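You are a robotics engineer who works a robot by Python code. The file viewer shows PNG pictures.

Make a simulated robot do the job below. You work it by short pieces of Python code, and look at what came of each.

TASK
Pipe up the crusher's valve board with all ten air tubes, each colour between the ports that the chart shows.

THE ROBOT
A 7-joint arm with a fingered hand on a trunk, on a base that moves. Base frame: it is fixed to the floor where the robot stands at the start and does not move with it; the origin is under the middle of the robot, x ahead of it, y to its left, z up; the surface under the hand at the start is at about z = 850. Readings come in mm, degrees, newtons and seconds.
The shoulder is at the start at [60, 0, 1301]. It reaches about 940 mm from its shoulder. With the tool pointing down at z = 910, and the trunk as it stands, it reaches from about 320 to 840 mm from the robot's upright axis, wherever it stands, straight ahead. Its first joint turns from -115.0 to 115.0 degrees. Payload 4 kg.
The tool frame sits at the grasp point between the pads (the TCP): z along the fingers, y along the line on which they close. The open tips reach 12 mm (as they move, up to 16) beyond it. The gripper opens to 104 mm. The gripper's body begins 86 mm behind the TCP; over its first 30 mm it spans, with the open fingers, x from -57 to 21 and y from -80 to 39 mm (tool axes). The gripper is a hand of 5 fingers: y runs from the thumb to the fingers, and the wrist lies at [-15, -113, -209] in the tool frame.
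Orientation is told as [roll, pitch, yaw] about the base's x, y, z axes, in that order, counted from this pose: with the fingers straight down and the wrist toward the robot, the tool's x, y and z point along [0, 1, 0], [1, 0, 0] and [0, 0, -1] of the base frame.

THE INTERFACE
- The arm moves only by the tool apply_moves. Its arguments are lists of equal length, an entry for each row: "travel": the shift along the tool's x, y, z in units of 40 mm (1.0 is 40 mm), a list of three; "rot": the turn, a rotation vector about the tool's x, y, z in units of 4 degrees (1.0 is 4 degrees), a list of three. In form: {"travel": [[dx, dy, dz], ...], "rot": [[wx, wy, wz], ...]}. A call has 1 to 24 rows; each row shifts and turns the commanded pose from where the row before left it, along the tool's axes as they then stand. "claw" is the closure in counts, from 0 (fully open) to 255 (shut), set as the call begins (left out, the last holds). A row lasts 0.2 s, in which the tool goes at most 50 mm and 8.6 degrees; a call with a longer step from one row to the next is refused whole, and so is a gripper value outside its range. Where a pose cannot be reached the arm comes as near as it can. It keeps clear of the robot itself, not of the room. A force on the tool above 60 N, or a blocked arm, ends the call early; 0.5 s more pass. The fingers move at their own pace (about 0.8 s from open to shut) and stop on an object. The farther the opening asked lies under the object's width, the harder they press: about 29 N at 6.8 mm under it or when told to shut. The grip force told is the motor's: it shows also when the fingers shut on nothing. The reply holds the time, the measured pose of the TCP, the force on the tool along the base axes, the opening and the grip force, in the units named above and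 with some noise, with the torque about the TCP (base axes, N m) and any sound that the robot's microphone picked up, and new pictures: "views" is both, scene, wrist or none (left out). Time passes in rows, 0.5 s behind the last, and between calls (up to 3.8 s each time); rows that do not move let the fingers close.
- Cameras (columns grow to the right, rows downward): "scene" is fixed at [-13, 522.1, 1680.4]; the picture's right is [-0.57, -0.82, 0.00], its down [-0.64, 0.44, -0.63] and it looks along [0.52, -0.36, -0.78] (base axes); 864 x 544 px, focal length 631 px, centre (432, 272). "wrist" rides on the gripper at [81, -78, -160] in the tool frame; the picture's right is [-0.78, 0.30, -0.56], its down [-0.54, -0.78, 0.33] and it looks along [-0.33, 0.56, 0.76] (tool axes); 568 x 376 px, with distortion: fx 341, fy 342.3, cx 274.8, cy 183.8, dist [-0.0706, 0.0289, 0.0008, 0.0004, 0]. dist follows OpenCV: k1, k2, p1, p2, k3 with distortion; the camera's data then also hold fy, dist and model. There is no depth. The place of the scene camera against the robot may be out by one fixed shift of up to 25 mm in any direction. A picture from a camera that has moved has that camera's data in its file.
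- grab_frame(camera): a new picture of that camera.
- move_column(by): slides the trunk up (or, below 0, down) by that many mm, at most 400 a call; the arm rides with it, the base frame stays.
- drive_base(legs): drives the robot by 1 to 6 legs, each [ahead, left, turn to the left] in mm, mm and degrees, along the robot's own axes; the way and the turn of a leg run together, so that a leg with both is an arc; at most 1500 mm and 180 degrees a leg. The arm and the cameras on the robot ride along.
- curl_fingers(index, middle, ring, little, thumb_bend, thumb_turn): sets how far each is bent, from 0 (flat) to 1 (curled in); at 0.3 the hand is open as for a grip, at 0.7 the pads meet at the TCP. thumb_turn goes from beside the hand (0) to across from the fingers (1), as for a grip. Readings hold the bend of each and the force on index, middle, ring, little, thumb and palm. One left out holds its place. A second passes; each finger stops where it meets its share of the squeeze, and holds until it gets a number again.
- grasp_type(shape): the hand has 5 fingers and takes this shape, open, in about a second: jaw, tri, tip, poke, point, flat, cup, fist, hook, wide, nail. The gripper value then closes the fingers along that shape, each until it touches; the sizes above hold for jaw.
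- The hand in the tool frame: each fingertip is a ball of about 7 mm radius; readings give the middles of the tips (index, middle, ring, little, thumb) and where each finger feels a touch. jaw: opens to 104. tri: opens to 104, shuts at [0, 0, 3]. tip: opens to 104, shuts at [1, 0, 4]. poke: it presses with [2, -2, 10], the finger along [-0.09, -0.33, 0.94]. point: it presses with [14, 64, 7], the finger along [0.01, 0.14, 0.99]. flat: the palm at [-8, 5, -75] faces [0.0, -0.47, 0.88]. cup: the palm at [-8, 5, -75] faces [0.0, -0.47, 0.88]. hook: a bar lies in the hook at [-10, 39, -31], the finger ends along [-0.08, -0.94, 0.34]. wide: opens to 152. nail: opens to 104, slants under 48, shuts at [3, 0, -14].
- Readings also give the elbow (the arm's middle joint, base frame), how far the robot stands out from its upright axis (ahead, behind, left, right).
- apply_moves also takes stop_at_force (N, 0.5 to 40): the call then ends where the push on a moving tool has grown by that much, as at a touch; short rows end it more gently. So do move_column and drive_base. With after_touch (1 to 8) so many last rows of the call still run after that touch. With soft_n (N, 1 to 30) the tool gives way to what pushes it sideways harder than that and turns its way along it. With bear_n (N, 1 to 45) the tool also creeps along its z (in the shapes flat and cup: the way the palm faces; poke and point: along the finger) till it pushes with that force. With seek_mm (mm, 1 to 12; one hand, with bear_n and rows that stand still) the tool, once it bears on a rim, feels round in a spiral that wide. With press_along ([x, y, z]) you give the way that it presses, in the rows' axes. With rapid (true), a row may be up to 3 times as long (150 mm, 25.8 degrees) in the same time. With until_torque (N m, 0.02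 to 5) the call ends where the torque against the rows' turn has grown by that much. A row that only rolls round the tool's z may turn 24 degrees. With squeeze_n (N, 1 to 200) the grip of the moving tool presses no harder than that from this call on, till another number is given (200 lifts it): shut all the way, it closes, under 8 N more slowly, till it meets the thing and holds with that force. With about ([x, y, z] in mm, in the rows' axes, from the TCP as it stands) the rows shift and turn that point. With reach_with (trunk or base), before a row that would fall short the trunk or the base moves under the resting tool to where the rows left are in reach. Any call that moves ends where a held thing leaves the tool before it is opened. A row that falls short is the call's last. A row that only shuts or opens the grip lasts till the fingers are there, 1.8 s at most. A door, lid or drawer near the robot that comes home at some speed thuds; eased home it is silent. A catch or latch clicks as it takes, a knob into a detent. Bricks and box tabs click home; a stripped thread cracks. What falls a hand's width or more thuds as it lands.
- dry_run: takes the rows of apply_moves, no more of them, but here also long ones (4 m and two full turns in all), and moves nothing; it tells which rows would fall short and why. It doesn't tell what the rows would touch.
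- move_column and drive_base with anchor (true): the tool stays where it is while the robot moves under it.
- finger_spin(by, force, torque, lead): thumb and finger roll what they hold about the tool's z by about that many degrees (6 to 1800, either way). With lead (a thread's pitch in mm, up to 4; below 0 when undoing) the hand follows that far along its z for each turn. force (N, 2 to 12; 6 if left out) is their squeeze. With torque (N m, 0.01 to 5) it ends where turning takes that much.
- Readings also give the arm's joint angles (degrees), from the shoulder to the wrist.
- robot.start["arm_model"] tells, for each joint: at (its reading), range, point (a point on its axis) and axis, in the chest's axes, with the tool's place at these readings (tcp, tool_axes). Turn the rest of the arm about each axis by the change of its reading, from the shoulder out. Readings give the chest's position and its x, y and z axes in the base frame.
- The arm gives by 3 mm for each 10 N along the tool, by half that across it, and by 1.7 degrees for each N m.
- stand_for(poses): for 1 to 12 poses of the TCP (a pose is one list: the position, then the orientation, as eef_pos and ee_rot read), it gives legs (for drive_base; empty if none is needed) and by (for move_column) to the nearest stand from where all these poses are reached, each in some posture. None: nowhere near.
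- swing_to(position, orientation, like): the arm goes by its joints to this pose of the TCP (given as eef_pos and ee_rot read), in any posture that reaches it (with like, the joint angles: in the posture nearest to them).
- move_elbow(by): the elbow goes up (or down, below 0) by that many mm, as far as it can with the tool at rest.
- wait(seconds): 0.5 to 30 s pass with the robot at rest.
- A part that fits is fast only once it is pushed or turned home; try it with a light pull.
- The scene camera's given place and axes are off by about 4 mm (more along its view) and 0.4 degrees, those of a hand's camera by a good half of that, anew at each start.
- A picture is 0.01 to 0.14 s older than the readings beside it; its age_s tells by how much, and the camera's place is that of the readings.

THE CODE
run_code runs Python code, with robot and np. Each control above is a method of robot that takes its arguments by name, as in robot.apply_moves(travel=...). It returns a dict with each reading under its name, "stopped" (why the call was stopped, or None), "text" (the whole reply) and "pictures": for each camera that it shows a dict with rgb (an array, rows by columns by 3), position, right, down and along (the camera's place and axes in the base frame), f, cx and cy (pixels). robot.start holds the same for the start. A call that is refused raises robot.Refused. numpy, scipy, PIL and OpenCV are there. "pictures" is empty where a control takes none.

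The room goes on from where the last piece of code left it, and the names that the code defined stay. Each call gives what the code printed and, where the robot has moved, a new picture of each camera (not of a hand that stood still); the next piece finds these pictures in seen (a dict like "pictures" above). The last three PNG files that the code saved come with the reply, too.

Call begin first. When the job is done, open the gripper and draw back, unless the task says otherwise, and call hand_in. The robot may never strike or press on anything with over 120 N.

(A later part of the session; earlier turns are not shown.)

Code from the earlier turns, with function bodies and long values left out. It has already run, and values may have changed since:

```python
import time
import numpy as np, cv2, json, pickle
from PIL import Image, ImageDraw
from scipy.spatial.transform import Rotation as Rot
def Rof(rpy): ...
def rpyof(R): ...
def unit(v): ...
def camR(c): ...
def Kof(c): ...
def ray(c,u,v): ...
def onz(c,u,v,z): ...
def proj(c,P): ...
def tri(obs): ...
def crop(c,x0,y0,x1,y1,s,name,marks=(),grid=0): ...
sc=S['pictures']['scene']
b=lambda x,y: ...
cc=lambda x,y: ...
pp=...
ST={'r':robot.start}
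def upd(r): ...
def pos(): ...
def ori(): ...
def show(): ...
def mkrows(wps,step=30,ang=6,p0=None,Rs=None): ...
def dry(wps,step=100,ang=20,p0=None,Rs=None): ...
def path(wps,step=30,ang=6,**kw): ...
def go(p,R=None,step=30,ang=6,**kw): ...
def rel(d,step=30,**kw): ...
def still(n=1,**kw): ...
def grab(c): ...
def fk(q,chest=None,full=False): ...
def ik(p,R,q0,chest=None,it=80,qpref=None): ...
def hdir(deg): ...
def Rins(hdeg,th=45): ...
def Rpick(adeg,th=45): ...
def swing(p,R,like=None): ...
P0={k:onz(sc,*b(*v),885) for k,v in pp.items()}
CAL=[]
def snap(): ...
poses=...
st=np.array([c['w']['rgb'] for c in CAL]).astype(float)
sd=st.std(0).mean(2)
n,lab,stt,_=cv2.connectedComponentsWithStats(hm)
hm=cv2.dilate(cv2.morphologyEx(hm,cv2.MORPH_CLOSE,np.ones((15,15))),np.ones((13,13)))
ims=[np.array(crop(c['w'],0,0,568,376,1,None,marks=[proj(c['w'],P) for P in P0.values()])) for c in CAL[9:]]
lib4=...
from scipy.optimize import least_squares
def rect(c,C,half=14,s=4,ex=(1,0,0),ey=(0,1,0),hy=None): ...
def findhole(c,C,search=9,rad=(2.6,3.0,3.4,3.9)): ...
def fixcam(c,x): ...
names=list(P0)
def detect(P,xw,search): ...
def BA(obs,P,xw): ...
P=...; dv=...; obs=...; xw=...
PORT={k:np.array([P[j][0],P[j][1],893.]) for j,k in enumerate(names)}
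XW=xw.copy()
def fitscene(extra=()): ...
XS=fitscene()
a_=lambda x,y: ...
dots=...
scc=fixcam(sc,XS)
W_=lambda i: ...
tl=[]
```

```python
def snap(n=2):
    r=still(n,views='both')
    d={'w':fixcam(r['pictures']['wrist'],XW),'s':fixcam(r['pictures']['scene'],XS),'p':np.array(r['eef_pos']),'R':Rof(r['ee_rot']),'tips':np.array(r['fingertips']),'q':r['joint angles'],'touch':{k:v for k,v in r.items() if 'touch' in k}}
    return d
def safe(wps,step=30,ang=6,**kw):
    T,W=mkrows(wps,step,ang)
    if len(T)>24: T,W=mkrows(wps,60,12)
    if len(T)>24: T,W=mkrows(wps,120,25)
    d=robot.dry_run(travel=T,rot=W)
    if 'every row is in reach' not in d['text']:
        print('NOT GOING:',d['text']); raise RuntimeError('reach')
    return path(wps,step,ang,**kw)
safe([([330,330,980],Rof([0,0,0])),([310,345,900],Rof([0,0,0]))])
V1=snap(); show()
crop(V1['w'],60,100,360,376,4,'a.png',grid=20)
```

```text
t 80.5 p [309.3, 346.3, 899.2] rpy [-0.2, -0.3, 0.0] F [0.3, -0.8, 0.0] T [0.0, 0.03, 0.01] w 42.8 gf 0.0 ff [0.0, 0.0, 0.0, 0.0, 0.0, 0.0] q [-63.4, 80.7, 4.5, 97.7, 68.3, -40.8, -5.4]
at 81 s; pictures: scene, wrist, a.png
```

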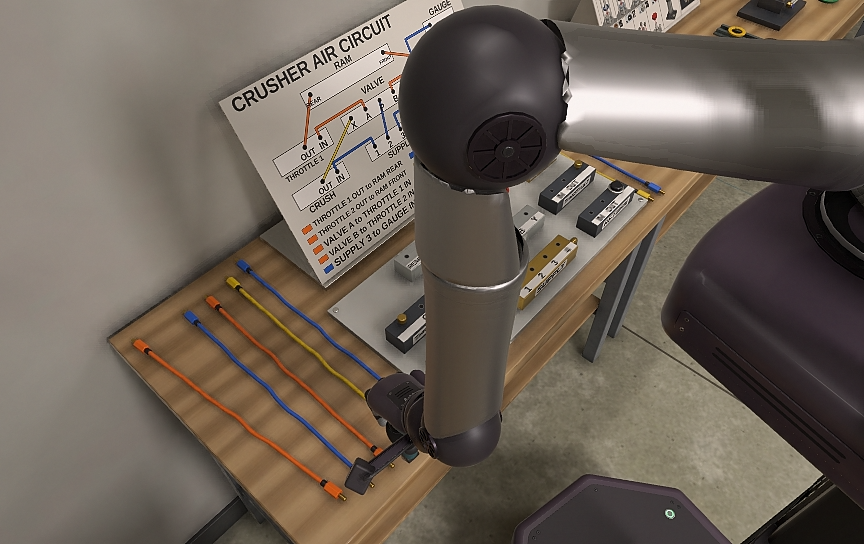

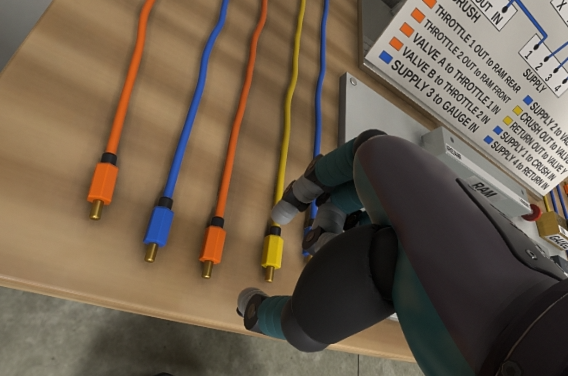

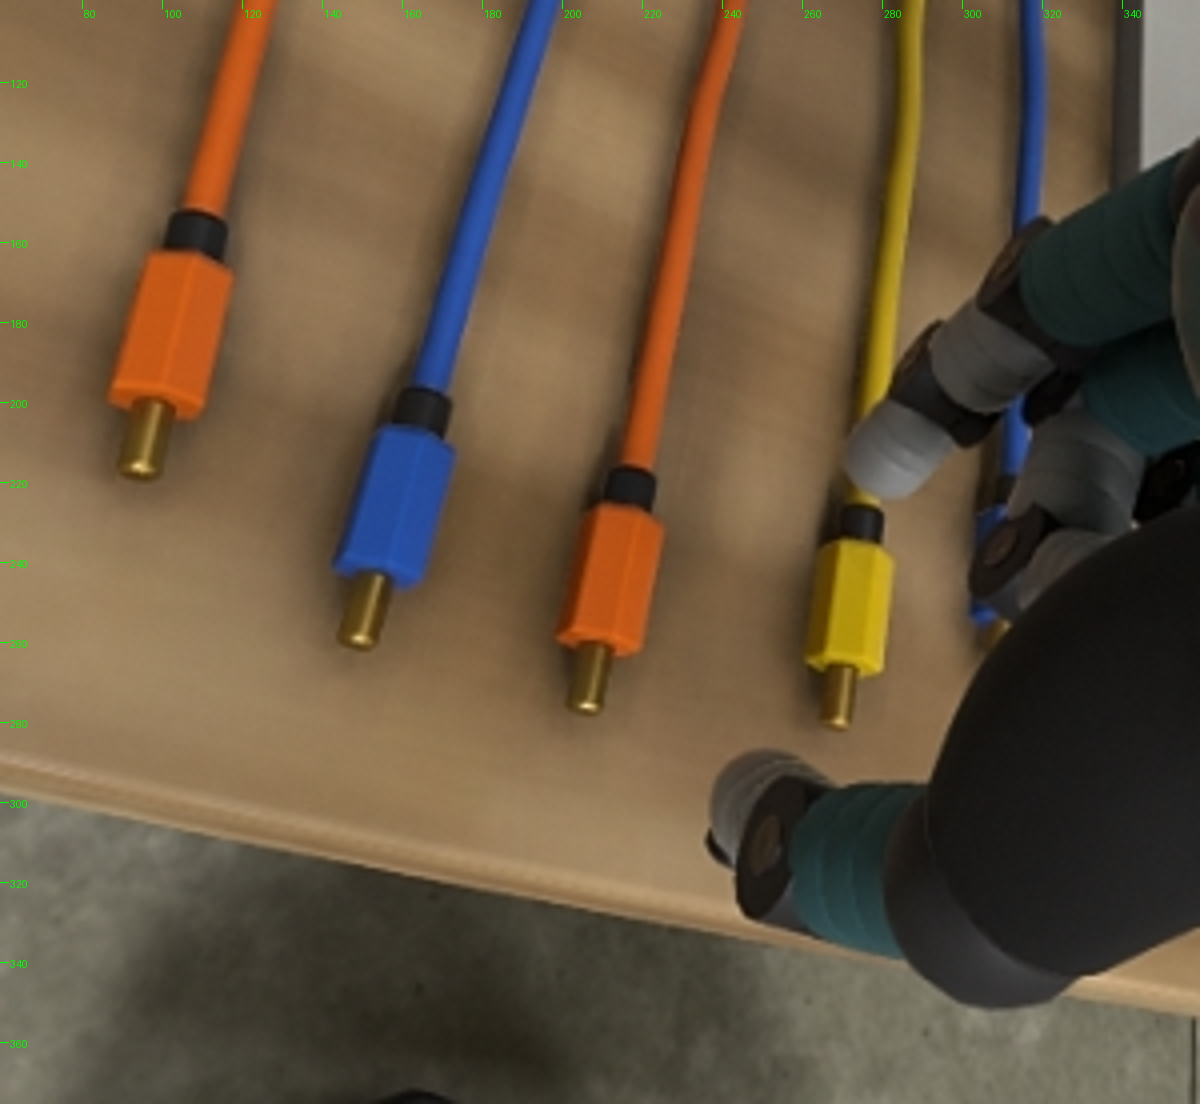

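```python
scc=fixcam(sc,XS); w1=V1['w']
a4=lambda x,y:(60+(x+.5)/4-.5,100+(y+.5)/4-.5)
for nm,ws,ss in [('o1 collar',(196,238),(893,1014)),('b collar',(423,412),(1014,953)),('o2 collar',(630,490),(1095,877)),('y collar',(862,524),(1173,767)),('o1 pin',(141,462),(979,1076)),('b pin',(359,634),(1091,1022)),('o2 pin',(586,701),(1172,942)),('y pin',(836,717),(1248,830))]:
    print(nm,tri([(w1,*a4(*ws)),(scc,*cc(*ss))]))
vv=hdir(12.8);uu=hdir(-77.2)
C=onz(w1,*a4(610,580),856.5);print(C)
im=rect(w1,C,40,12,ex=vv,ey=uu,hy=15)
C2=onz(w1,*a4(170,335),856.5);print(C2)
im2=rect(w1,C2,40,12,ex=vv,ey=uu,hy=15)
I=Image.fromarray(np.vstack([im,im2]));D=ImageDraw.Draw(I)
for x in range(-40,41,5): D.line([480+x*12,350,480+x*12,372],fill=(0,255,0));D.text((482+x*12,352),str(x),fill=(0,255,0))
for y in range(-15,16,5): D.line([0,180+y*12,20,180+y*12],fill=(0,255,0))
I.save('a.png')
```

```text
o1 collar (array([329.42, 448.79, 851.76]), [array([-0.3,  0.2]), array([-0. , -0.2])])
b collar (array([319.81, 406.88, 862.32]), [array([-0.2, -0.1]), array([ 0.1, -0.1])])
o2 collar (array([327.53, 371.05, 860.79]), [array([0. , 0.1]), array([-0., -0.])])
y collar (array([347.02, 327.28, 858.76]), [array([0., 0.]), array([-0., -0.])])
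o1 pin (array([294.58, 436.26, 853.83]), [array([-0. ,  0.4]), array([-0.1, -0.1])])
b pin (array([287.23, 397.92, 857.31]), [array([0.4, 0.1]), array([-0.1,  0.1])])
o2 pin (array([295.57, 361.07, 854.47]), [array([ 0.3, -0.3]), array([0. , 0.2])])
y pin (array([313.24, 318.43, 856.41]), [array([ 0.2, -0.3]), array([0.1, 0.1])])
[314.03 366.46 856.5 ]
[312.2  443.11 856.5 ]
at 81 s; pictures: a.png
```

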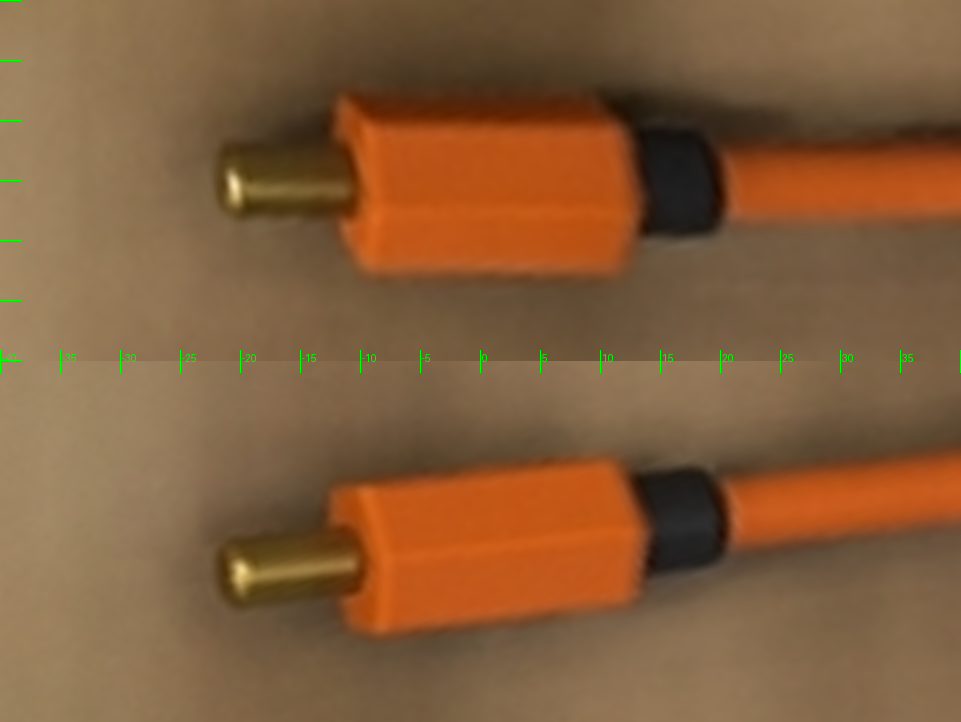

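```python
safe([([340,280,1050],Rof([0,0,-20])),([370,200,1050],Rins(0,30))])
def base(): return np.array(ST['r']['robot x, y, heading'])
def driveto(x,y,hd=None):
    bx,by,bh=base(); hd=bh if hd is None else hd
    d=np.array([x-bx,y-by,0]); legs=[[float(d@hdir(bh)),float(d@hdir(bh+90)),0.]]
    if abs(hd-bh)>1: legs.append([0,0,float(hd-bh)])
    r=upd(robot.drive_base(legs=legs)); print('base',base(),'chest',r['chest position'],r['stands out']); return r
r=driveto(-60,280)
print({k:v for k,v in r['pictures']['scene'].items() if k!='rgb'})
show()
V=snap()
def checkports(V,search=4):
    out=[]
    for k,C in PORT.items():
        w=V['w']
        if unit(C-w['position'])@w['along']<0.7: continue
        u,v=proj(w,C)
        if not(10<u<558 and 10<v<366) or hm[int(v),int(u)]: continue
        s_,Q,r_=findhole(w,C,search)
        if s_>0.12: out.append((k,np.round((Q-C)[:2],1),round(float(s_),2)))
    return out
print(checkports(V))
```

```text
base [-53.3 279.4   0. ] chest [-55.8, 282.6, 1401.6] [385.0, 276.0, 380.0, 276.0]
{'position': array([ -13. ,  522.1, 1680.4]), 'right': array([-0.57, -0.82,  0.  ]), 'down': array([-0.64,  0.44, -0.63]), 'along': array([ 0.52, -0.36, -0.78]), 'f': 631.1, 'cx': 432.0, 'cy': 272.0, 'age_s': 0.045}
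t 87.4 p [315.3, 480.3, 1048.6] rpy [29.7, 0.0, -89.8] F [1.0, 0.0, 0.8] T [-0.05, 0.0, 0.05] w 42.8 gf 0.2 ff [0.0, 0.1, 0.1, 0.0, 0.1, 0.1] q [-54.9, 61.3, 3.5, 109.0, 119.1, -53.0, 34.0]
[('RAM_R', array([-0.6,  1.7]), 0.25), ('X', array([-0.3,  2.4]), 0.25), ('A', array([-0.4,  2.9]), 0.25), ('P', array([-0.4,  3. ]), 0.25), ('S1', array([-0.2,  2.8]), 0.25), ('S2', array([0., 3.]), 0.25), ('S3', array([-0.1,  3.2]), 0.24), ('T1O', array([-0.1,  1.7]), 0.25), ('T1I', array([-0.1,  2.1]), 0.24), ('CO', array([-0.1,  2. ]), 0.24), ('CI', array([0.1, 2.2]), 0.24)]
at 88 s; pictures: scene, wrist
```

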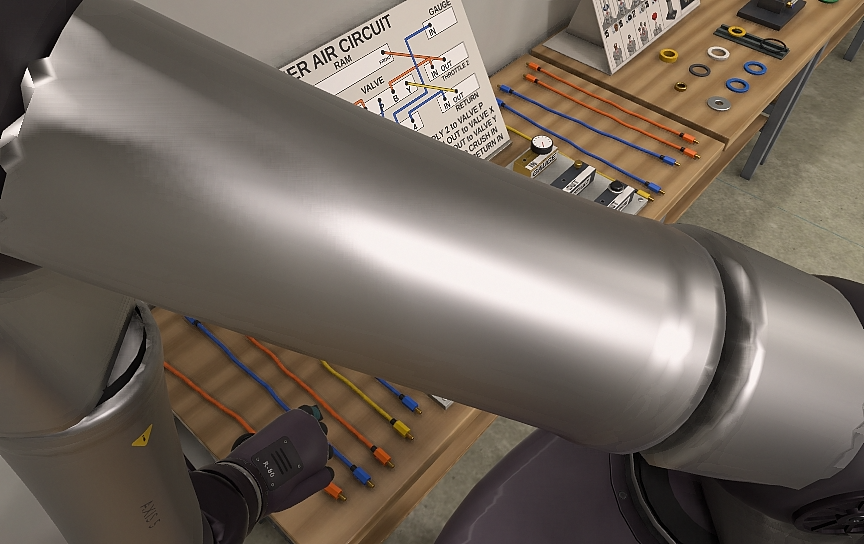

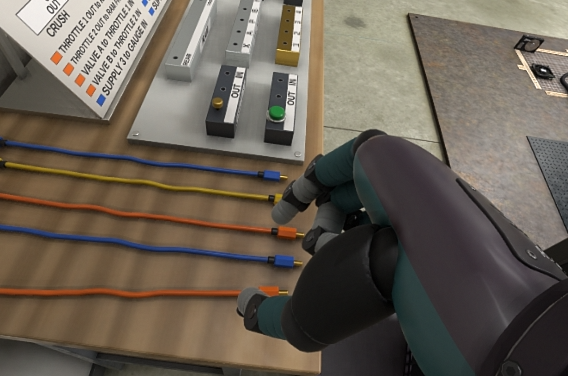

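```python
G0=np.array([1.0,-0.7,3.1])   # pinch centre in tool frame
def tcp_for(C,R): return np.array(C,float)-R@G0
def qnow(): return np.array(ST['r']['joint angles'])
def column(z,anchor=True):
    by=z-ST['r']['chest position'][2]
    if abs(by)>8: upd(robot.move_column(by=float(by),anchor=anchor))
column(1270); show()
C=np.array([312.3,442.6,857]); Rg=Rpick(198.4,50)
for pt in (C+[0,0,100],C):
    print(ik(tcp_for(pt,Rg),Rg,qnow()))
print(dry([(tcp_for(C+[0,0,100],Rg),Rg),(tcp_for(C,Rg),Rg)],40,8)['text'])
```

```text
t 90.4 p [315.3, 480.4, 1049.0] rpy [29.7, 0.0, -89.8] F [-0.2, 0.4, 0.0] T [0.02, -0.04, 0.03] w 42.8 gf 0.1 ff [0.0, 0.0, 0.1, 0.1, 0.0, 0.1] q [-51.8, 39.4, 7.4, 116.2, 126.7, -62.7, 20.5]
(array([-12.25,  72.28,  38.69,  84.66, 127.39, -96.69, -49.64]), np.float64(3.7289995198445206e-13))
(array([-13.31,  86.94,  38.18,  75.52, 119.43, -93.58, -48.07]), np.float64(2.4355480669597223e-13))
every row is in reach
fingertips at the last pose, as now bent (base frame): [[320.0, 415.0, 858.0], [334.0, 453.0, 903.0], [326.0, 454.0, 919.0], [322.0, 453.0, 932.0], [302.0, 470.0, 859.0]]
at 90 s; pictures: scene, wrist
```

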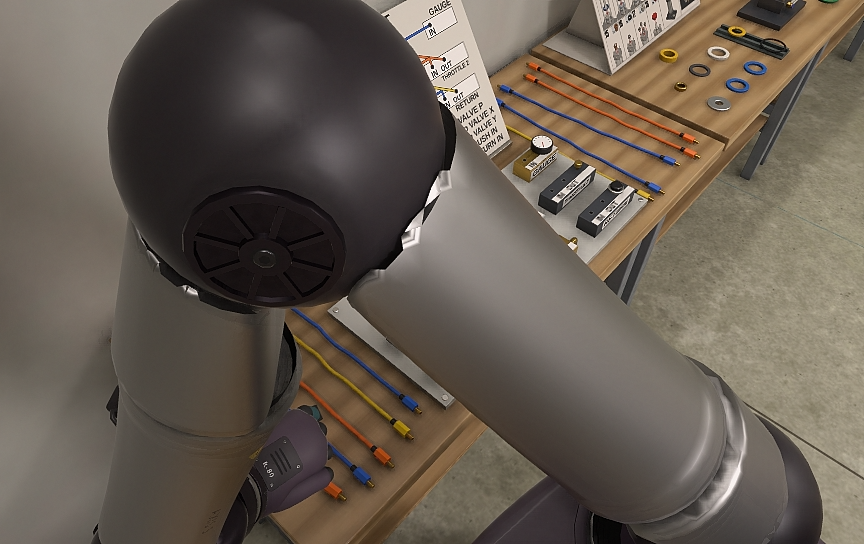

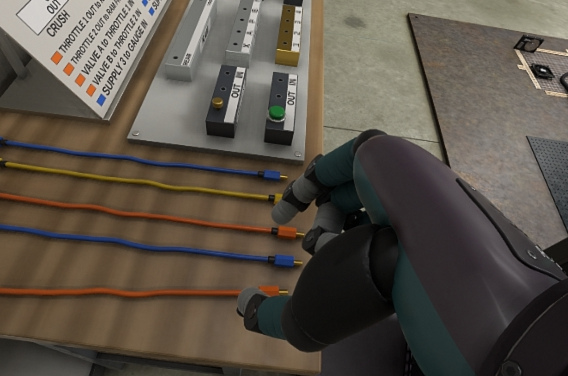

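```python
def exact(p,R=None,n=2,tol=0.7,**kw):
    R=ori() if R is None else R
    for i in range(n):
        if np.linalg.norm(pos()-p)<tol and np.degrees(Rot.from_matrix(R@ori().T).magnitude())<0.6: break
        go(p,R,step=10,**kw)
    return pos()-p
safe([(tcp_for(C+[0,0,100],Rg),Rg),(tcp_for(C+[0,0,25],Rg),Rg)],claw=190)
print(exact(tcp_for(C+[0,0,25],Rg),Rg))
V=snap(); show(); print(V['tips'])
def wire(c,C,a,side,x0,y0,x1,y1,s,name,extra=()):
    I=crop(c,x0,y0,x1,y1,s,None,grid=20,marks=extra); D=ImageDraw.Draw(I); x0=max(0,int(x0));y0=max(0,int(y0))
    a=unit(a); e1=unit(side-a*(side@a)); e2=np.cross(a,e1)
    def L(P,col):
        uv=(proj(c,P)-[x0,y0]+.5)*s; D.line([tuple(p) for p in uv],fill=col)
    t=np.radians(np.arange(30,391,60)); hx=6.93*(np.outer(np.cos(t),e1)+np.outer(np.sin(t),e2))
    t=np.radians(np.arange(0,361,20)); ci=(np.outer(np.cos(t),e1)+np.outer(np.sin(t),e2))
    L(C+11*a+hx,(0,255,0));L(C-11*a+hx,(0,255,0))
    for h in hx[:6]: L(np.array([C+11*a+h,C-11*a+h]),(0,200,0))
    L(C+21*a+2.75*ci,(255,0,255));L(C-19*a+4.25*ci,(0,255,255));L(np.array([C+21*a,C-19*a]),(255,255,255))
    if name: I.save(name)
    return I
u,v=proj(V['w'],C)
wire(V['w'],C,hdir(198.4),hdir(108.4),u-70,v-80,u+70,v+50,7,'a.png',extra=[proj(V['w'],V['p']+V['R']@V['tips'][i]) for i in (0,4)])
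```

```text
[ 0.42 -0.12 -0.02]
t 95.5 p [312.9, 442.3, 884.6] rpy [-40.0, -0.1, -71.5] F [0.6, 0.1, 0.0] T [0.04, 0.01, 0.0] w 25.7 gf 0.0 ff [0.1, 0.0, 0.0, 0.0, 0.0, 0.1] q [-26.5, 75.8, 17.2, 78.7, 140.4, -82.7, -57.6]
[[ -0.1  20.8   3.7]
 [ -8.7  -4.1 -47.4]
 [-25.2  -7.2 -54.4]
 [-36.5  -7.6 -61.8]
 [  0.5 -20.4   2.2]]
at 96 s; pictures: scene, wrist, a.png
```

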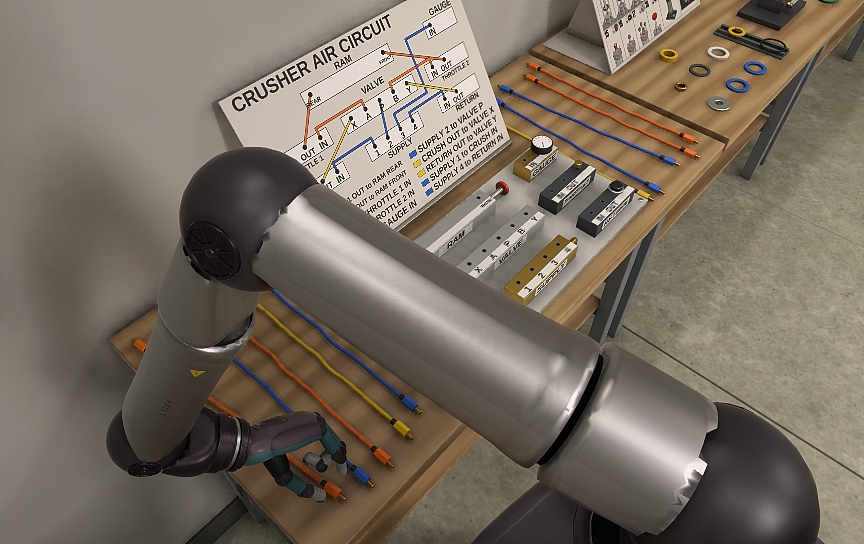

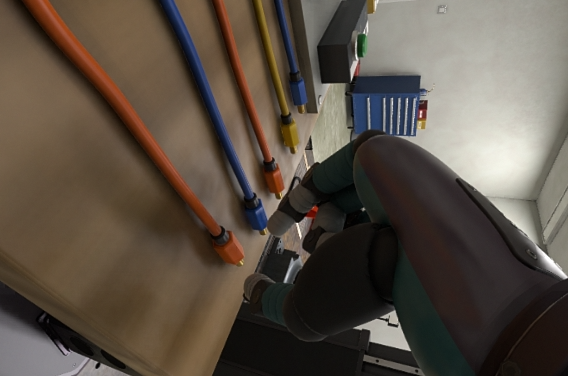

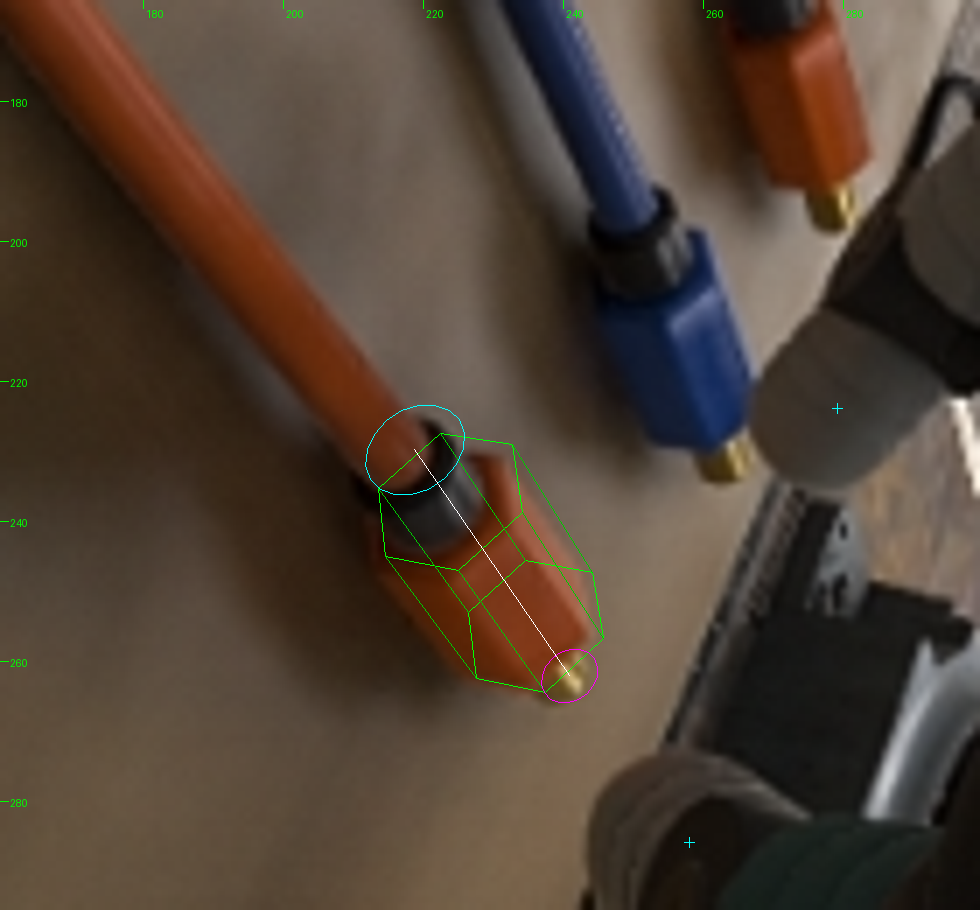

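```python
lib5 = r'''
def member(rgb,col):
    f=rgb.astype(np.float32); R,G,B=f[...,0],f[...,1],f[...,2]; S=R+G+B+25
    if col=='o': return np.clip(((R-G)/S-0.14)/0.16,0,1)
    if col=='b': return np.clip(((B-R)/S-0.09)/0.22,0,1)
    if col=='y': return np.clip(((G-B)/S-0.17)/0.15,0,1)*np.clip((0.2-(R-G)/S)/0.06,0,1)
DIM=dict(af=12.,L=22.,pin=10.,pr=2.75,col=8.,cr=4.25,tr=3.)
_t6=np.radians(np.arange(30,390,60)); _t12=np.radians(np.arange(0,360,30))
def pj(c,P):
    Q=(P-c['position'])@camR(c).T; x=Q[:,0]/Q[:,2];y=Q[:,1]/Q[:,2]
    if c.get('dist') is not None:
        k1,k2,p1,p2,k3=c['dist'];r2=x*x+y*y;k=1+k1*r2+k2*r2*r2
        x,y=x*k+2*p1*x*y+p2*(r2+2*x*x),y*k+p1*(r2+2*y*y)+2*p2*x*y
    return np.c_[c['f']*x+c['cx'],c.get('fy',c['f'])*y+c['cy']]
def render(c,C,F,box,D=None,SS=6):
    D=DIM if D is None else D
    a,e1,e2=F.T; x0,y0,x1,y1=box; im=np.zeros(((y1-y0)*SS,(x1-x0)*SS),np.uint8); h=D['L']/2
    hx=D['af']/1.732*(np.outer(np.cos(_t6),e1)+np.outer(np.sin(_t6),e2)); ci=np.outer(np.cos(_t12),e1)+np.outer(np.sin(_t12),e2)
    parts=[(np.r_[C+h*a+D['pr']*ci,C+(h+D['pin'])*a+D['pr']*ci],2),(np.r_[C+h*a+hx,C-h*a+hx],1),(np.r_[C-h*a+D['cr']*ci,C-(h+D['col'])*a+D['cr']*ci],3),(np.r_[C-(h+D['col'])*a+D['tr']*ci,C-(h+D['col']+25)*a+D['tr']*ci],4)]
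    s=(c['position']-C)@a
    order=[0,1,2,3] if s<-h else ([3,2,1,0] if s>h else [0,3,2,1])
    for i in order:
        uv=((pj(c,parts[i][0])-[x0,y0]+.5)*SS-.5)
        hull=cv2.convexHull(np.round(uv*16).astype(np.int32)); cv2.fillConvexPoly(im,hull,parts[i][1],8,4)
    return im
def frame(a,side):
    a=unit(a); e1=unit(side-a*(np.dot(side,a))); return np.array([a,e1,np.cross(a,e1)]).T
def fitplug(cams,C,F,col,sig=(4,4,4,8,8,8),zfix=None,fingers=False,D=None,verbose=True,blurs=(3.,1.5,.7),dims=False):
    C=np.array(C,float); D0=dict(DIM if D is None else D); sig=np.array(sig,float)
    def un(x):
        Dd=dict(D0)
        if dims:
            for k,v in zip(('af','L','col','cr'),x[6:]): Dd[k]+=v
        return C+F@x[:3],F@Rot.from_rotvec(np.radians(x[3:6]*3)).as_matrix(),Dd
    x=np.zeros(10 if dims else 6)
    for bl in blurs:
        Cc,Fc,Dd=un(x); pre=[]
        for c in cams:
            uv=pj(c,np.array([Cc+22*Fc[:,0],Cc-32*Fc[:,0]])); k=c['f']/np.linalg.norm(Cc-c['position']); mg=int(k*13+2*bl)
            H,W=c['rgb'].shape[:2]
            box=(max(0,int(uv[:,0].min())-mg),max(0,int(uv[:,1].min())-mg),min(W,int(uv[:,0].max())+mg),min(H,int(uv[:,1].max())+mg))
            rgb=c['rgb'][box[1]:box[3],box[0]:box[2]]; m=member(rgb,col)
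            lab=render(c,Cc,Fc,box,Dd,2)[::2,::2]
            near=cv2.distanceTransform((~((lab>0)&(lab<4))).astype(np.uint8),cv2.DIST_L2,3)
            w=(near<k*(1.5+1.3*bl)+1).astype(np.float32)
            if col=='y': w[cv2.dilate((lab==2).astype(np.uint8),np.ones((3,3)))>0]*=0.3
            occ=c.get('occ')
            if occ is not None: w*=1-occ[box[1]:box[3],box[0]:box[2]]*(m<0.5)
            pre.append((c,box,m,w,bl*min(1,k/1.7)+.1))
        def res(x):
            Cc,Fc,Dd=un(x); out=[]
            for c,box,m,w,b_ in pre:
                lab=render(c,Cc,Fc,box,Dd); r=cv2.resize(((lab==1)|(lab==4)).astype(np.float32),m.shape[::-1],interpolation=cv2.INTER_AREA)
                r=cv2.GaussianBlur(r,(0,0),.6)
                out.append(cv2.GaussianBlur((r-m)*w,(0,0),b_).ravel()/.35)
            out.append(x[:3]/sig[:3]);out.append(x[3:6]*3/sig[[5,3,4]])
            if zfix is not None: out.append([(Cc[2]-zfix[0])/zfix[1]])
            return np.concatenate(out)
        for it in range(8):
            r0=res(x); J=np.array([(res(x+e)-res(x-e))/.5 for e in np.eye(len(x))*.25]).T
            dx=-np.linalg.solve(J.T@J+1e-3*np.eye(len(x)),J.T@r0); ok=False
            for t in (1,.5,.2):
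                if (res(x+t*dx)**2).sum()<(r0**2).sum(): x=x+t*dx;ok=True;break
            if not ok or np.abs(t*dx).max()<.02: break
    Cc,Fc,Dd=un(x)
    if verbose: print('fit d',x[:3],'rot(roll,e1,e2)',x[3:6]*3,'cost',round((res(x)**2).sum(),1),Dd if dims else '')
    return Cc,Fc
def showfit(cams,C,F,name='a.png',size=520,half=30):
    ims=[]
    for c in cams:
        u,v=proj(c,C); k=c['f']/np.linalg.norm(C-c['position']); h=int(max(half*k,16))
        I=wire(c,C,F[:,0],F[:,1],int(u)-h,int(v)-h,int(u)+h,int(v)+h,size/(2*h),None); J=Image.new('RGB',(size,size)); J.paste(I); ims.append(np.array(J))
    Image.fromarray(np.hstack(ims)).save(name)
def azel(a): return np.round([np.degrees(np.arctan2(a[1],a[0]))%360,np.degrees(np.arcsin(np.clip(a[2],-1,1)))],1)
'''
open('lib5.py','w').write(lib5); exec(lib5)
t0=time.time()
cams=[V1['w'],V['w']]
Cf,Ff=fitplug(cams,C,frame(hdir(198.4),hdir(108.4)),'o',dims=True); print(Cf,azel(Ff[:,0]),azel(Ff[:,1]),time.time()-t0)
C2_,F2_=fitplug(cams,[314,366.3,857],frame(hdir(192),hdir(102)),'o',dims=True); print(C2_,azel(F2_[:,0]),azel(F2_[:,1]))
C2_,F2_=fitplug(cams,onz(w1,*a4(395,505),856),frame(hdir(192),hdir(102)),'b',dims=True); print(C2_,azel(F2_[:,0]),azel(F2_[:,1]))
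showfit(cams+[scc],Cf,Ff)
```

```text
fit d [-0.37  0.39  2.29] rot(roll,e1,e2) [-7.54 -0.76 -1.15] cost 434.9 {'af': np.float64(11.430773043348683), 'L': np.float64(22.56402481209289), 'pin': 10.0, 'pr': 2.75, 'col': np.float64(7.155419349282195), 'cr': np.float64(5.392108599360356), 'tr': 3.0}
[312.53 443.08 854.71] [199.5  -0.8] [109.6   7.5] 1.6265947818756104
fit d [-0.37 -0.51  2.23] rot(roll,e1,e2) [ 1.52 -0.41 -0.77] cost 320.4 {'af': np.float64(11.808699554490964), 'L': np.float64(22.682446616093493), 'pin': 10.0, 'pr': 2.75, 'col': np.float64(6.887844756964653), 'cr': np.float64(5.669009688704604), 'tr': 3.0}
[314.46 365.88 854.77] [192.8  -0.4] [102.8  -1.5]
fit d [-0.02 -0.39  0.73] rot(roll,e1,e2) [-5.28  1.69 -0.57] cost 451.3 {'af': np.float64(10.687488770960247), 'L': np.float64(21.791978442853146), 'pin': 10.0, 'pr': 2.75, 'col': np.float64(7.828974865513592), 'cr': np.float64(5.8046666640092734), 'tr': 3.0}
[307.3  402.19 855.27] [192.6   1.7] [102.5   5.3]
at 96 s; pictures: a.png
```

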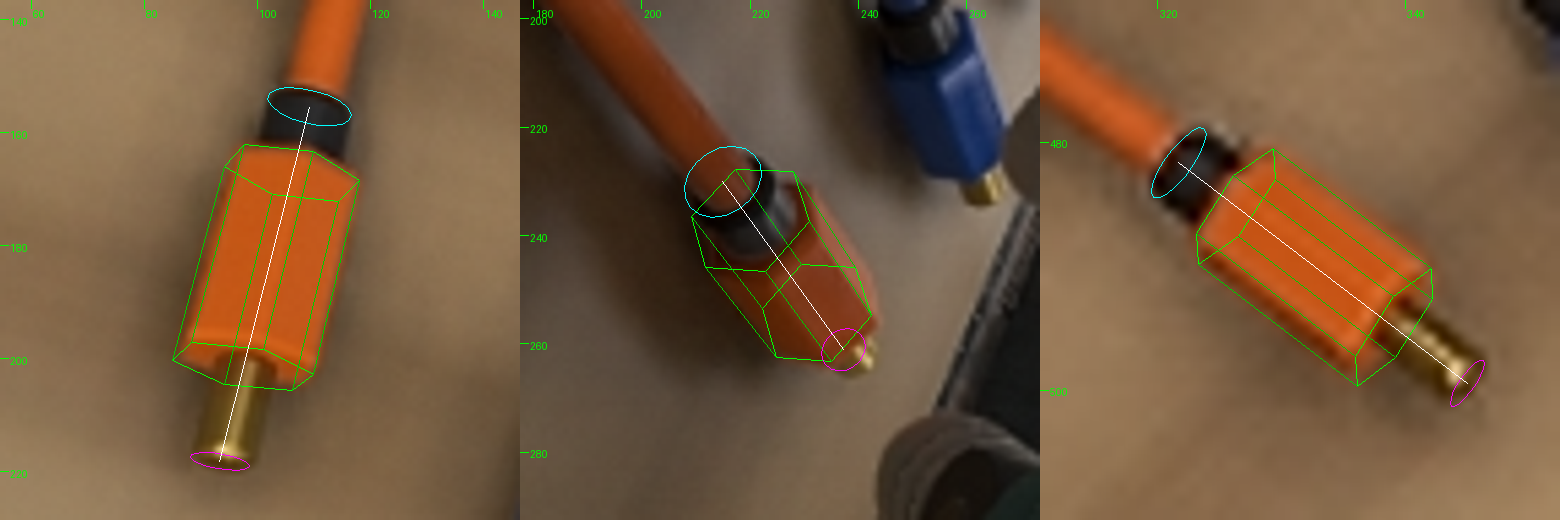

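```python
C=np.array([312.4,442.8,857]); Rg=Rpick(199,50)
go(tcp_for(C+[0,0,8],Rg),Rg); print(exact(tcp_for(C+[0,0,8],Rg),Rg))
r=go(tcp_for(C+[0,0,-4],Rg),Rg,step=1,stop_at_force=2.5); show()
def tipsw(): return pos()+np.array(ST['r']['fingertips'])@ori().T
print(tipsw()[[0,4]]); print(r['text'])
```

```text
[-0.79  1.26 -1.22]
STOPPED: stopped in row 8: the force on the tool changed by as much as was asked; the commanded pose now lies on the row's line, as far along as the tool got
t 99.5 p [314.8, 442.9, 861.0] rpy [-40.1, 0.3, -70.9] F [0.0, -0.8, -0.3] T [0.0, 0.02, 0.02] w 25.8 gf 0.1 ff [0.2, 0.1, 0.0, 0.0, 0.0, 0.0] q [-26.7, 79.2, 17.2, 76.3, 139.2, -81.8, -57.7]
[[319.28 422.45 858.13]
 [307.14 461.85 859.1 ]]
clock: 99.5
eef_pos: [314.8, 442.9, 861.0]
ee_rot: [-40.1, 0.3, -70.9]
contact_force: [0.0, -0.8, -0.3]
wrist_torque: [0.0, 0.02, 0.02]
gripper_width: 25.8
gripper_force: 0.1
shape: tip
bend: [0.59, 0.93, 0.95, 0.96, 0.6, 1.0]
finger forces: [0.2, 0.1, 0.0, 0.0, 0.0, 0.0]
fingertips: [[-0.1, 20.8, 3.7], [-8.7, -4.1, -47.4], [-25.2, -7.2, -54.4], [-36.5, -7.6, -61.8], [0.5, -20.4, 2.2]]
joint angles: [-26.7, 79.2, 17.2, 76.3, 139.2, -81.8, -57.7]
elbow: [310.9, 433.1, 1333.0]
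joints allow a turn about the tool's z of: [70.0, -120.0]
trunk travel left (down, up): [-851.0, 139.0]
robot x, y, heading: [-53.4, 279.5, 0.0]
stands out: [508.0, 276.0, 375.0, 276.0]
chest position: [-55.0, 281.3, 1269.9]
chest axes: [[1.0, 0.0024, -0.0017], [-0.0024, 1.0, -0.0017], [0.0017, 0.0017, 1.0]]
stopped in row 8: the force on the tool changed by as much as was asked; the commanded pose now lies on the row's line, as far along as the tool got
at 99 s; pictures: scene, wrist
```

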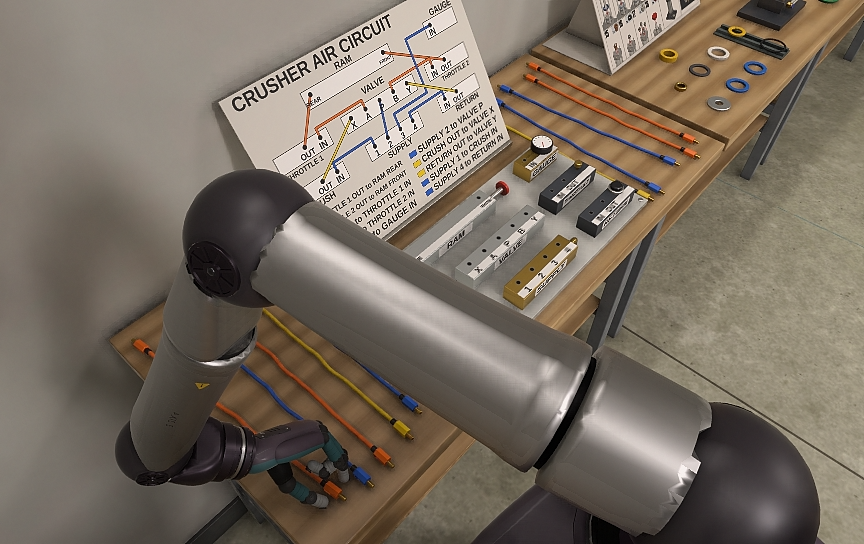

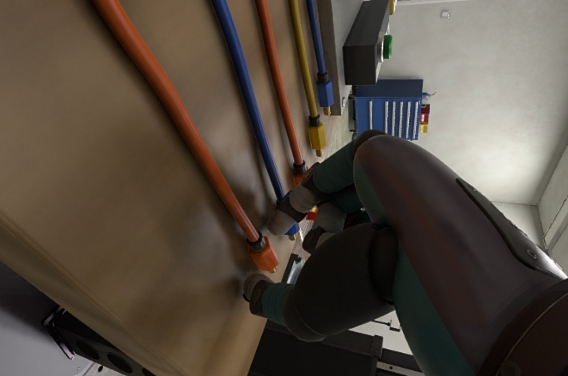

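```python
for i in range(5):
    r=still(1); print(r['clock'],r['eef_pos'],r['ee_rot'],r['contact_force'],r['chest position'],r['finger forces'])
for d in ([0,0,-1],[0,0,-1],[0,0,2],[-1,0,0],[0,0,0],[1,0,0],[0,0,0]):
    r=rel(d); print(d,r['clock'],r['eef_pos'],r['ee_rot'],r['contact_force'],r['chest position'],r['finger forces'])
print(tipsw()[[0,4]])
```

```text
99.7 [314.8, 442.9, 861.0] [-40.1, 0.3, -70.9] [0.1, 0.1, 0.5] [-55.0, 281.3, 1270.0] [0.1, 0.1, 0.1, 0.1, 0.0, 0.0]
100.0 [314.8, 442.8, 861.1] [-40.1, 0.3, -70.9] [0.2, 0.1, -0.3] [-55.0, 281.3, 1270.0] [0.0, 0.0, 0.1, 0.0, 0.0, 0.1]
100.3 [314.8, 442.8, 861.1] [-40.1, 0.3, -70.9] [0.1, 0.4, -0.9] [-55.0, 281.3, 1270.0] [0.0, 0.0, 0.0, 0.0, 0.0, 0.0]
100.6 [314.8, 442.8, 861.1] [-40.1, 0.3, -70.9] [0.0, 0.6, 0.7] [-55.0, 281.3, 1270.0] [0.0, 0.0, 0.0, 0.0, 0.0, 0.1]
100.9 [314.8, 442.8, 861.1] [-40.1, 0.3, -70.9] [-0.3, 0.6, -0.8] [-55.0, 281.3, 1270.0] [0.0, 0.0, 0.0, 0.0, 0.0, 0.0]
[0, 0, -1] 101.4 [312.2, 442.3, 862.3] [-40.1, 0.2, -70.9] [0.1, 0.4, 0.8] [-55.0, 281.2, 1270.0] [1.2, 0.0, 0.1, 0.0, 0.1, 0.0]
[0, 0, -1] 101.8 [312.6, 442.5, 861.8] [-40.1, 0.2, -70.9] [-0.8, 0.4, 5.9] [-55.4, 281.1, 1270.1] [4.9, 0.0, 0.0, 0.0, 1.5, 0.0]
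[0, 0, 2] 102.5 [313.5, 443.4, 860.6] [-40.1, 0.2, -70.9] [-0.5, 0.2, 3.2] [-55.3, 281.1, 1270.0] [1.7, 0.1, 0.0, 0.1, 1.5, 0.0]
[-1, 0, 0] 103.4 [313.1, 444.6, 862.0] [-40.1, 0.2, -70.9] [0.4, 1.0, 2.3] [-55.2, 281.4, 1270.0] [1.8, 0.0, 0.0, 0.1, 0.5, 0.0]
[0, 0, 0] 104.2 [313.0, 444.1, 861.8] [-40.1, 0.2, -71.0] [0.0, 0.1, 2.4] [-55.3, 281.2, 1270.0] [1.6, 0.0, 0.0, 0.0, 0.3, 0.0]
[1, 0, 0] 105.0 [313.8, 442.0, 861.2] [-40.1, 0.2, -71.0] [-1.7, 0.1, 2.8] [-55.3, 281.1, 1270.0] [2.4, 0.1, 0.1, 0.0, 0.5, 0.1]
[0, 0, 0] 105.4 [314.0, 442.4, 860.7] [-40.1, 0.3, -70.9] [0.6, 0.7, 2.8] [-55.1, 281.2, 1270.0] [0.8, 0.0, 0.0, 0.0, 1.3, 0.0]
[[319.61 422.98 857.95]
 [304.24 461.78 858.79]]
at 105 s; pictures: scene, wrist
```

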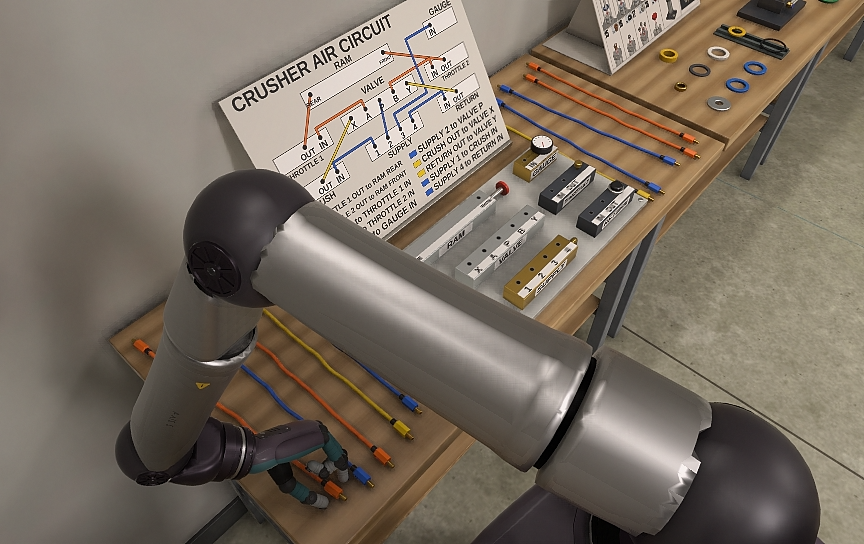

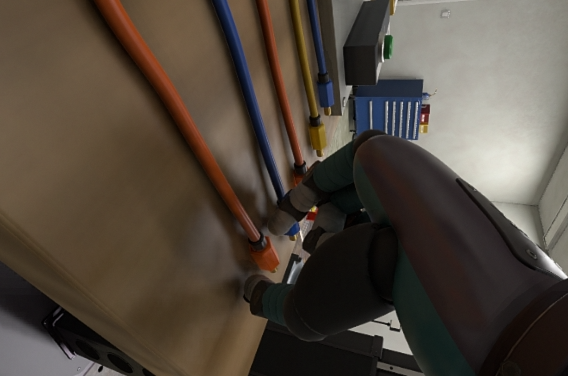

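```python
offs=np.array([c['R'].T@(c['w']['position']-c['p']) for c in CAL]); print(offs.mean(0),offs.std(0))
rr=np.array([Rot.from_matrix(c['R'].T@camR(c['w']).T).as_rotvec(degrees=True) for c in CAL]); print(rr.mean(0),rr.std(0))
print(np.array([fk(c['q'],[0,0,0])[0]-c['p'] for c in CAL]))
```

```text
[  80.08  -77.56 -159.49] [0.86 0.84 0.77]
[-38.61  38.48 143.63] [0.09 0.1  0.08]
[[   -2.21    -1.5  -1398.99]
 [   -1.77    -2.12 -1399.19]
 [   -2.99    -0.81 -1402.91]
 [   -2.71    -1.13 -1399.31]
 [   -1.41    -0.88 -1397.03]
 [   -0.74    -0.7  -1394.97]
 [   -2.58    -1.   -1401.13]
 [   -2.25    -2.52 -1400.21]
 [   -2.28    -1.   -1398.22]
 [   -2.77    -0.76 -1399.89]
 [   -1.95    -1.32 -1399.83]
 [   -3.05    -0.56 -1401.97]
 [   -2.58     0.31 -1397.29]
 [   -1.48    -0.6  -1398.49]
 [   -1.26    -1.52 -1398.9 ]
 [   -2.38    -0.67 -1399.37]]
at 105 s; pictures: none, as the robot has not moved
```

```python
OFFS=offs.mean(0); RCT=Rot.from_rotvec(rr.mean(0),degrees=True).as_matrix()
def campose(w):
    R=camR(w).T@RCT.T; u_,_,vt=np.linalg.svd(R); R=u_@vt
    return np.array(w['position'])-R@OFFS,R
def truepose():
    w=ST['r']['pictures'].get('wrist') if ST['r'].get('pictures') else None
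    if w is None: w=grab('wrist')
    return campose(w)
print(truepose()[0]); rel([0,0,0.6],views='wrist'); print(truepose()[0],ST['r']['contact_force'])
r=still(1,claw=215); r=still(4,claw=255,views='wrist'); show(); print(r['fingertips'],truepose()[0])
for i in range(4):
    r=rel([0,0,5],views='wrist'); print(truepose()[0],pos())
V=snap(); show(); print(V['tips'],V['touch'])
u,v=proj(V['w'],V['p'])
crop(V['w'],u-70,v-80,u+70,v+50,6,'a.png')
u,v=proj(V['s'],V['p'])
crop(V['s'],u-50,v-50,u+50,v+50,7,'b.png')
```

```text
[314.73 443.08 859.73]
[314.7  442.72 860.95] [0.0, -0.3, -0.5]
t 108.7 p [313.9, 443.4, 862.9] rpy [-40.1, 0.2, -70.9] F [-0.8, 0.3, 6.1] T [0.0, 0.0, 0.04] w 10.6 gf 29.7 ff [21.9, 0.1, 0.0, 0.1, 21.5, 0.0] q [-26.5, 79.0, 17.4, 76.4, 139.1, -82.0, -57.7]
[[1.3, 7.8, 1.6], [-8.1, -2.1, -58.0], [-25.1, -4.2, -64.7], [-36.9, -6.3, -70.3], [0.3, -9.6, 1.3]] [314.79 443.73 863.12]
[315.44 443.66 867.06] [314.4 443.3 867.3]
STOPPED: stopped in row 1: the held thing left the tool; the commanded pose is now the measured one
NOTE: stopped in row 1: the held thing left the tool; the commanded pose is now the measured one
[315.09 444.06 866.86] [314.  443.7 867.2]
[313.92 445.24 870.12] [313.4 444.  871.7]
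[313.36 444.52 875.01] [313.5 443.5 876.2]
t 112.9 p [313.5, 443.6, 876.3] rpy [-40.1, 0.3, -70.9] F [0.3, 0.4, -0.3] T [-0.03, -0.02, 0.01] w 0.0 gf 28.6 ff [0.0, 0.1, 0.1, 0.0, 0.0, 0.1] q [-26.2, 77.1, 17.9, 78.0, 139.3, -82.5, -57.5]
[[  4.8 -14.2  -5.2]
 [ -9.2  -1.8 -51.2]
 [-25.3  -6.9 -59.5]
 [-35.7  -8.3 -64.8]
 [ -6.    9.1  -4.2]] {}
at 113 s; pictures: scene, wrist, a.png, b.png
```

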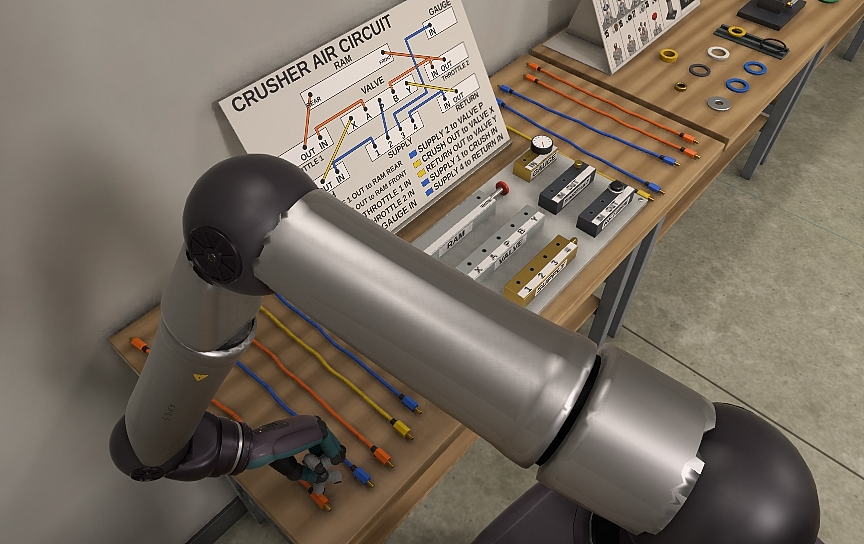

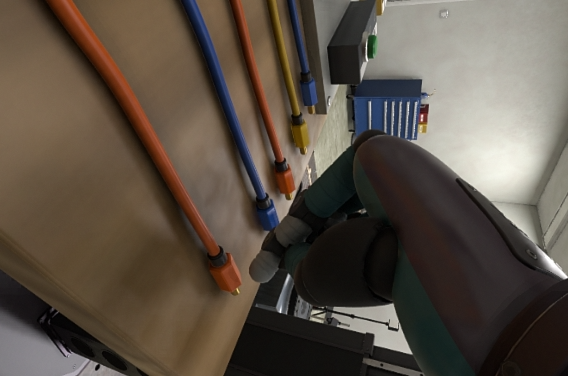

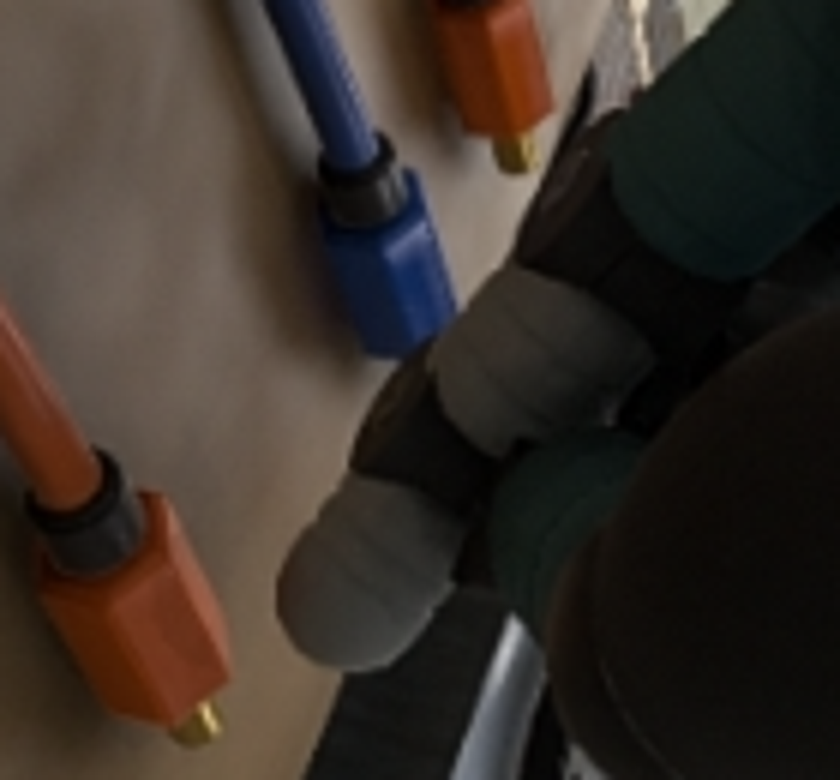

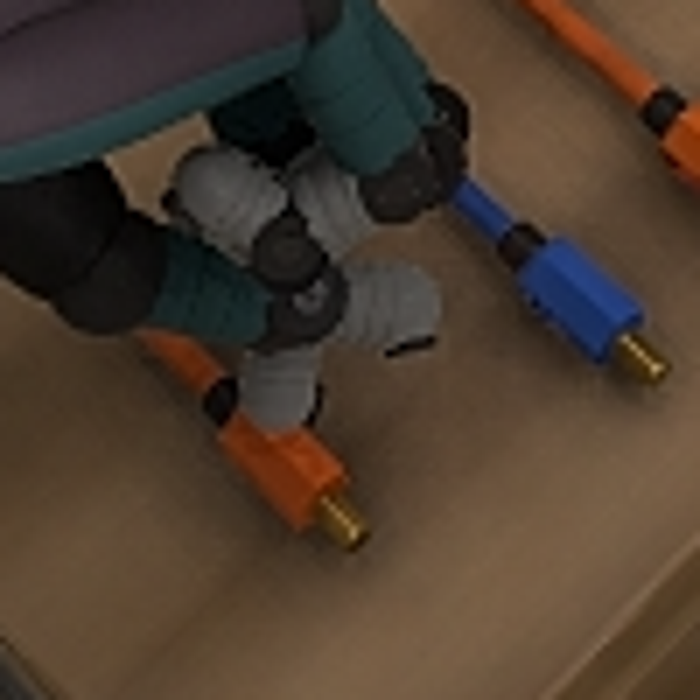

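```python
rel([0,0,15]); r=still(4,claw=120); r=still(3,claw=190); print(r['fingertips'])
V=snap()
def tris(V,uvw,uvs): return tri([(V['w'],*uvw),(V['s'],*uvs)])
C=onz(V['s'],320,499,856); print(C)
Cf,Ff=fitplug([V['w'],V['s']],C,frame(hdir(205),hdir(115)),'o',zfix=(856,.2),sig=(5,5,5,2,10,2)); print(Cf,azel(Ff[:,0]))
showfit([V['w'],V['s']],Cf,Ff)
```

```text
[[-0.8, 19.7, 3.6], [-9.3, -4.0, -46.7], [-24.0, -7.3, -55.6], [-36.0, -8.4, -62.0], [-0.6, -21.2, 3.0]]
[311.26 462.29 856.  ]
fit d [-0.76  0.21  1.04] rot(roll,e1,e2) [-5.36 -3.5  12.65] cost 1502.3 
[311.86 462.8  854.96] [192.2  -2.9]
at 117 s; pictures: scene, wrist, a.png
```

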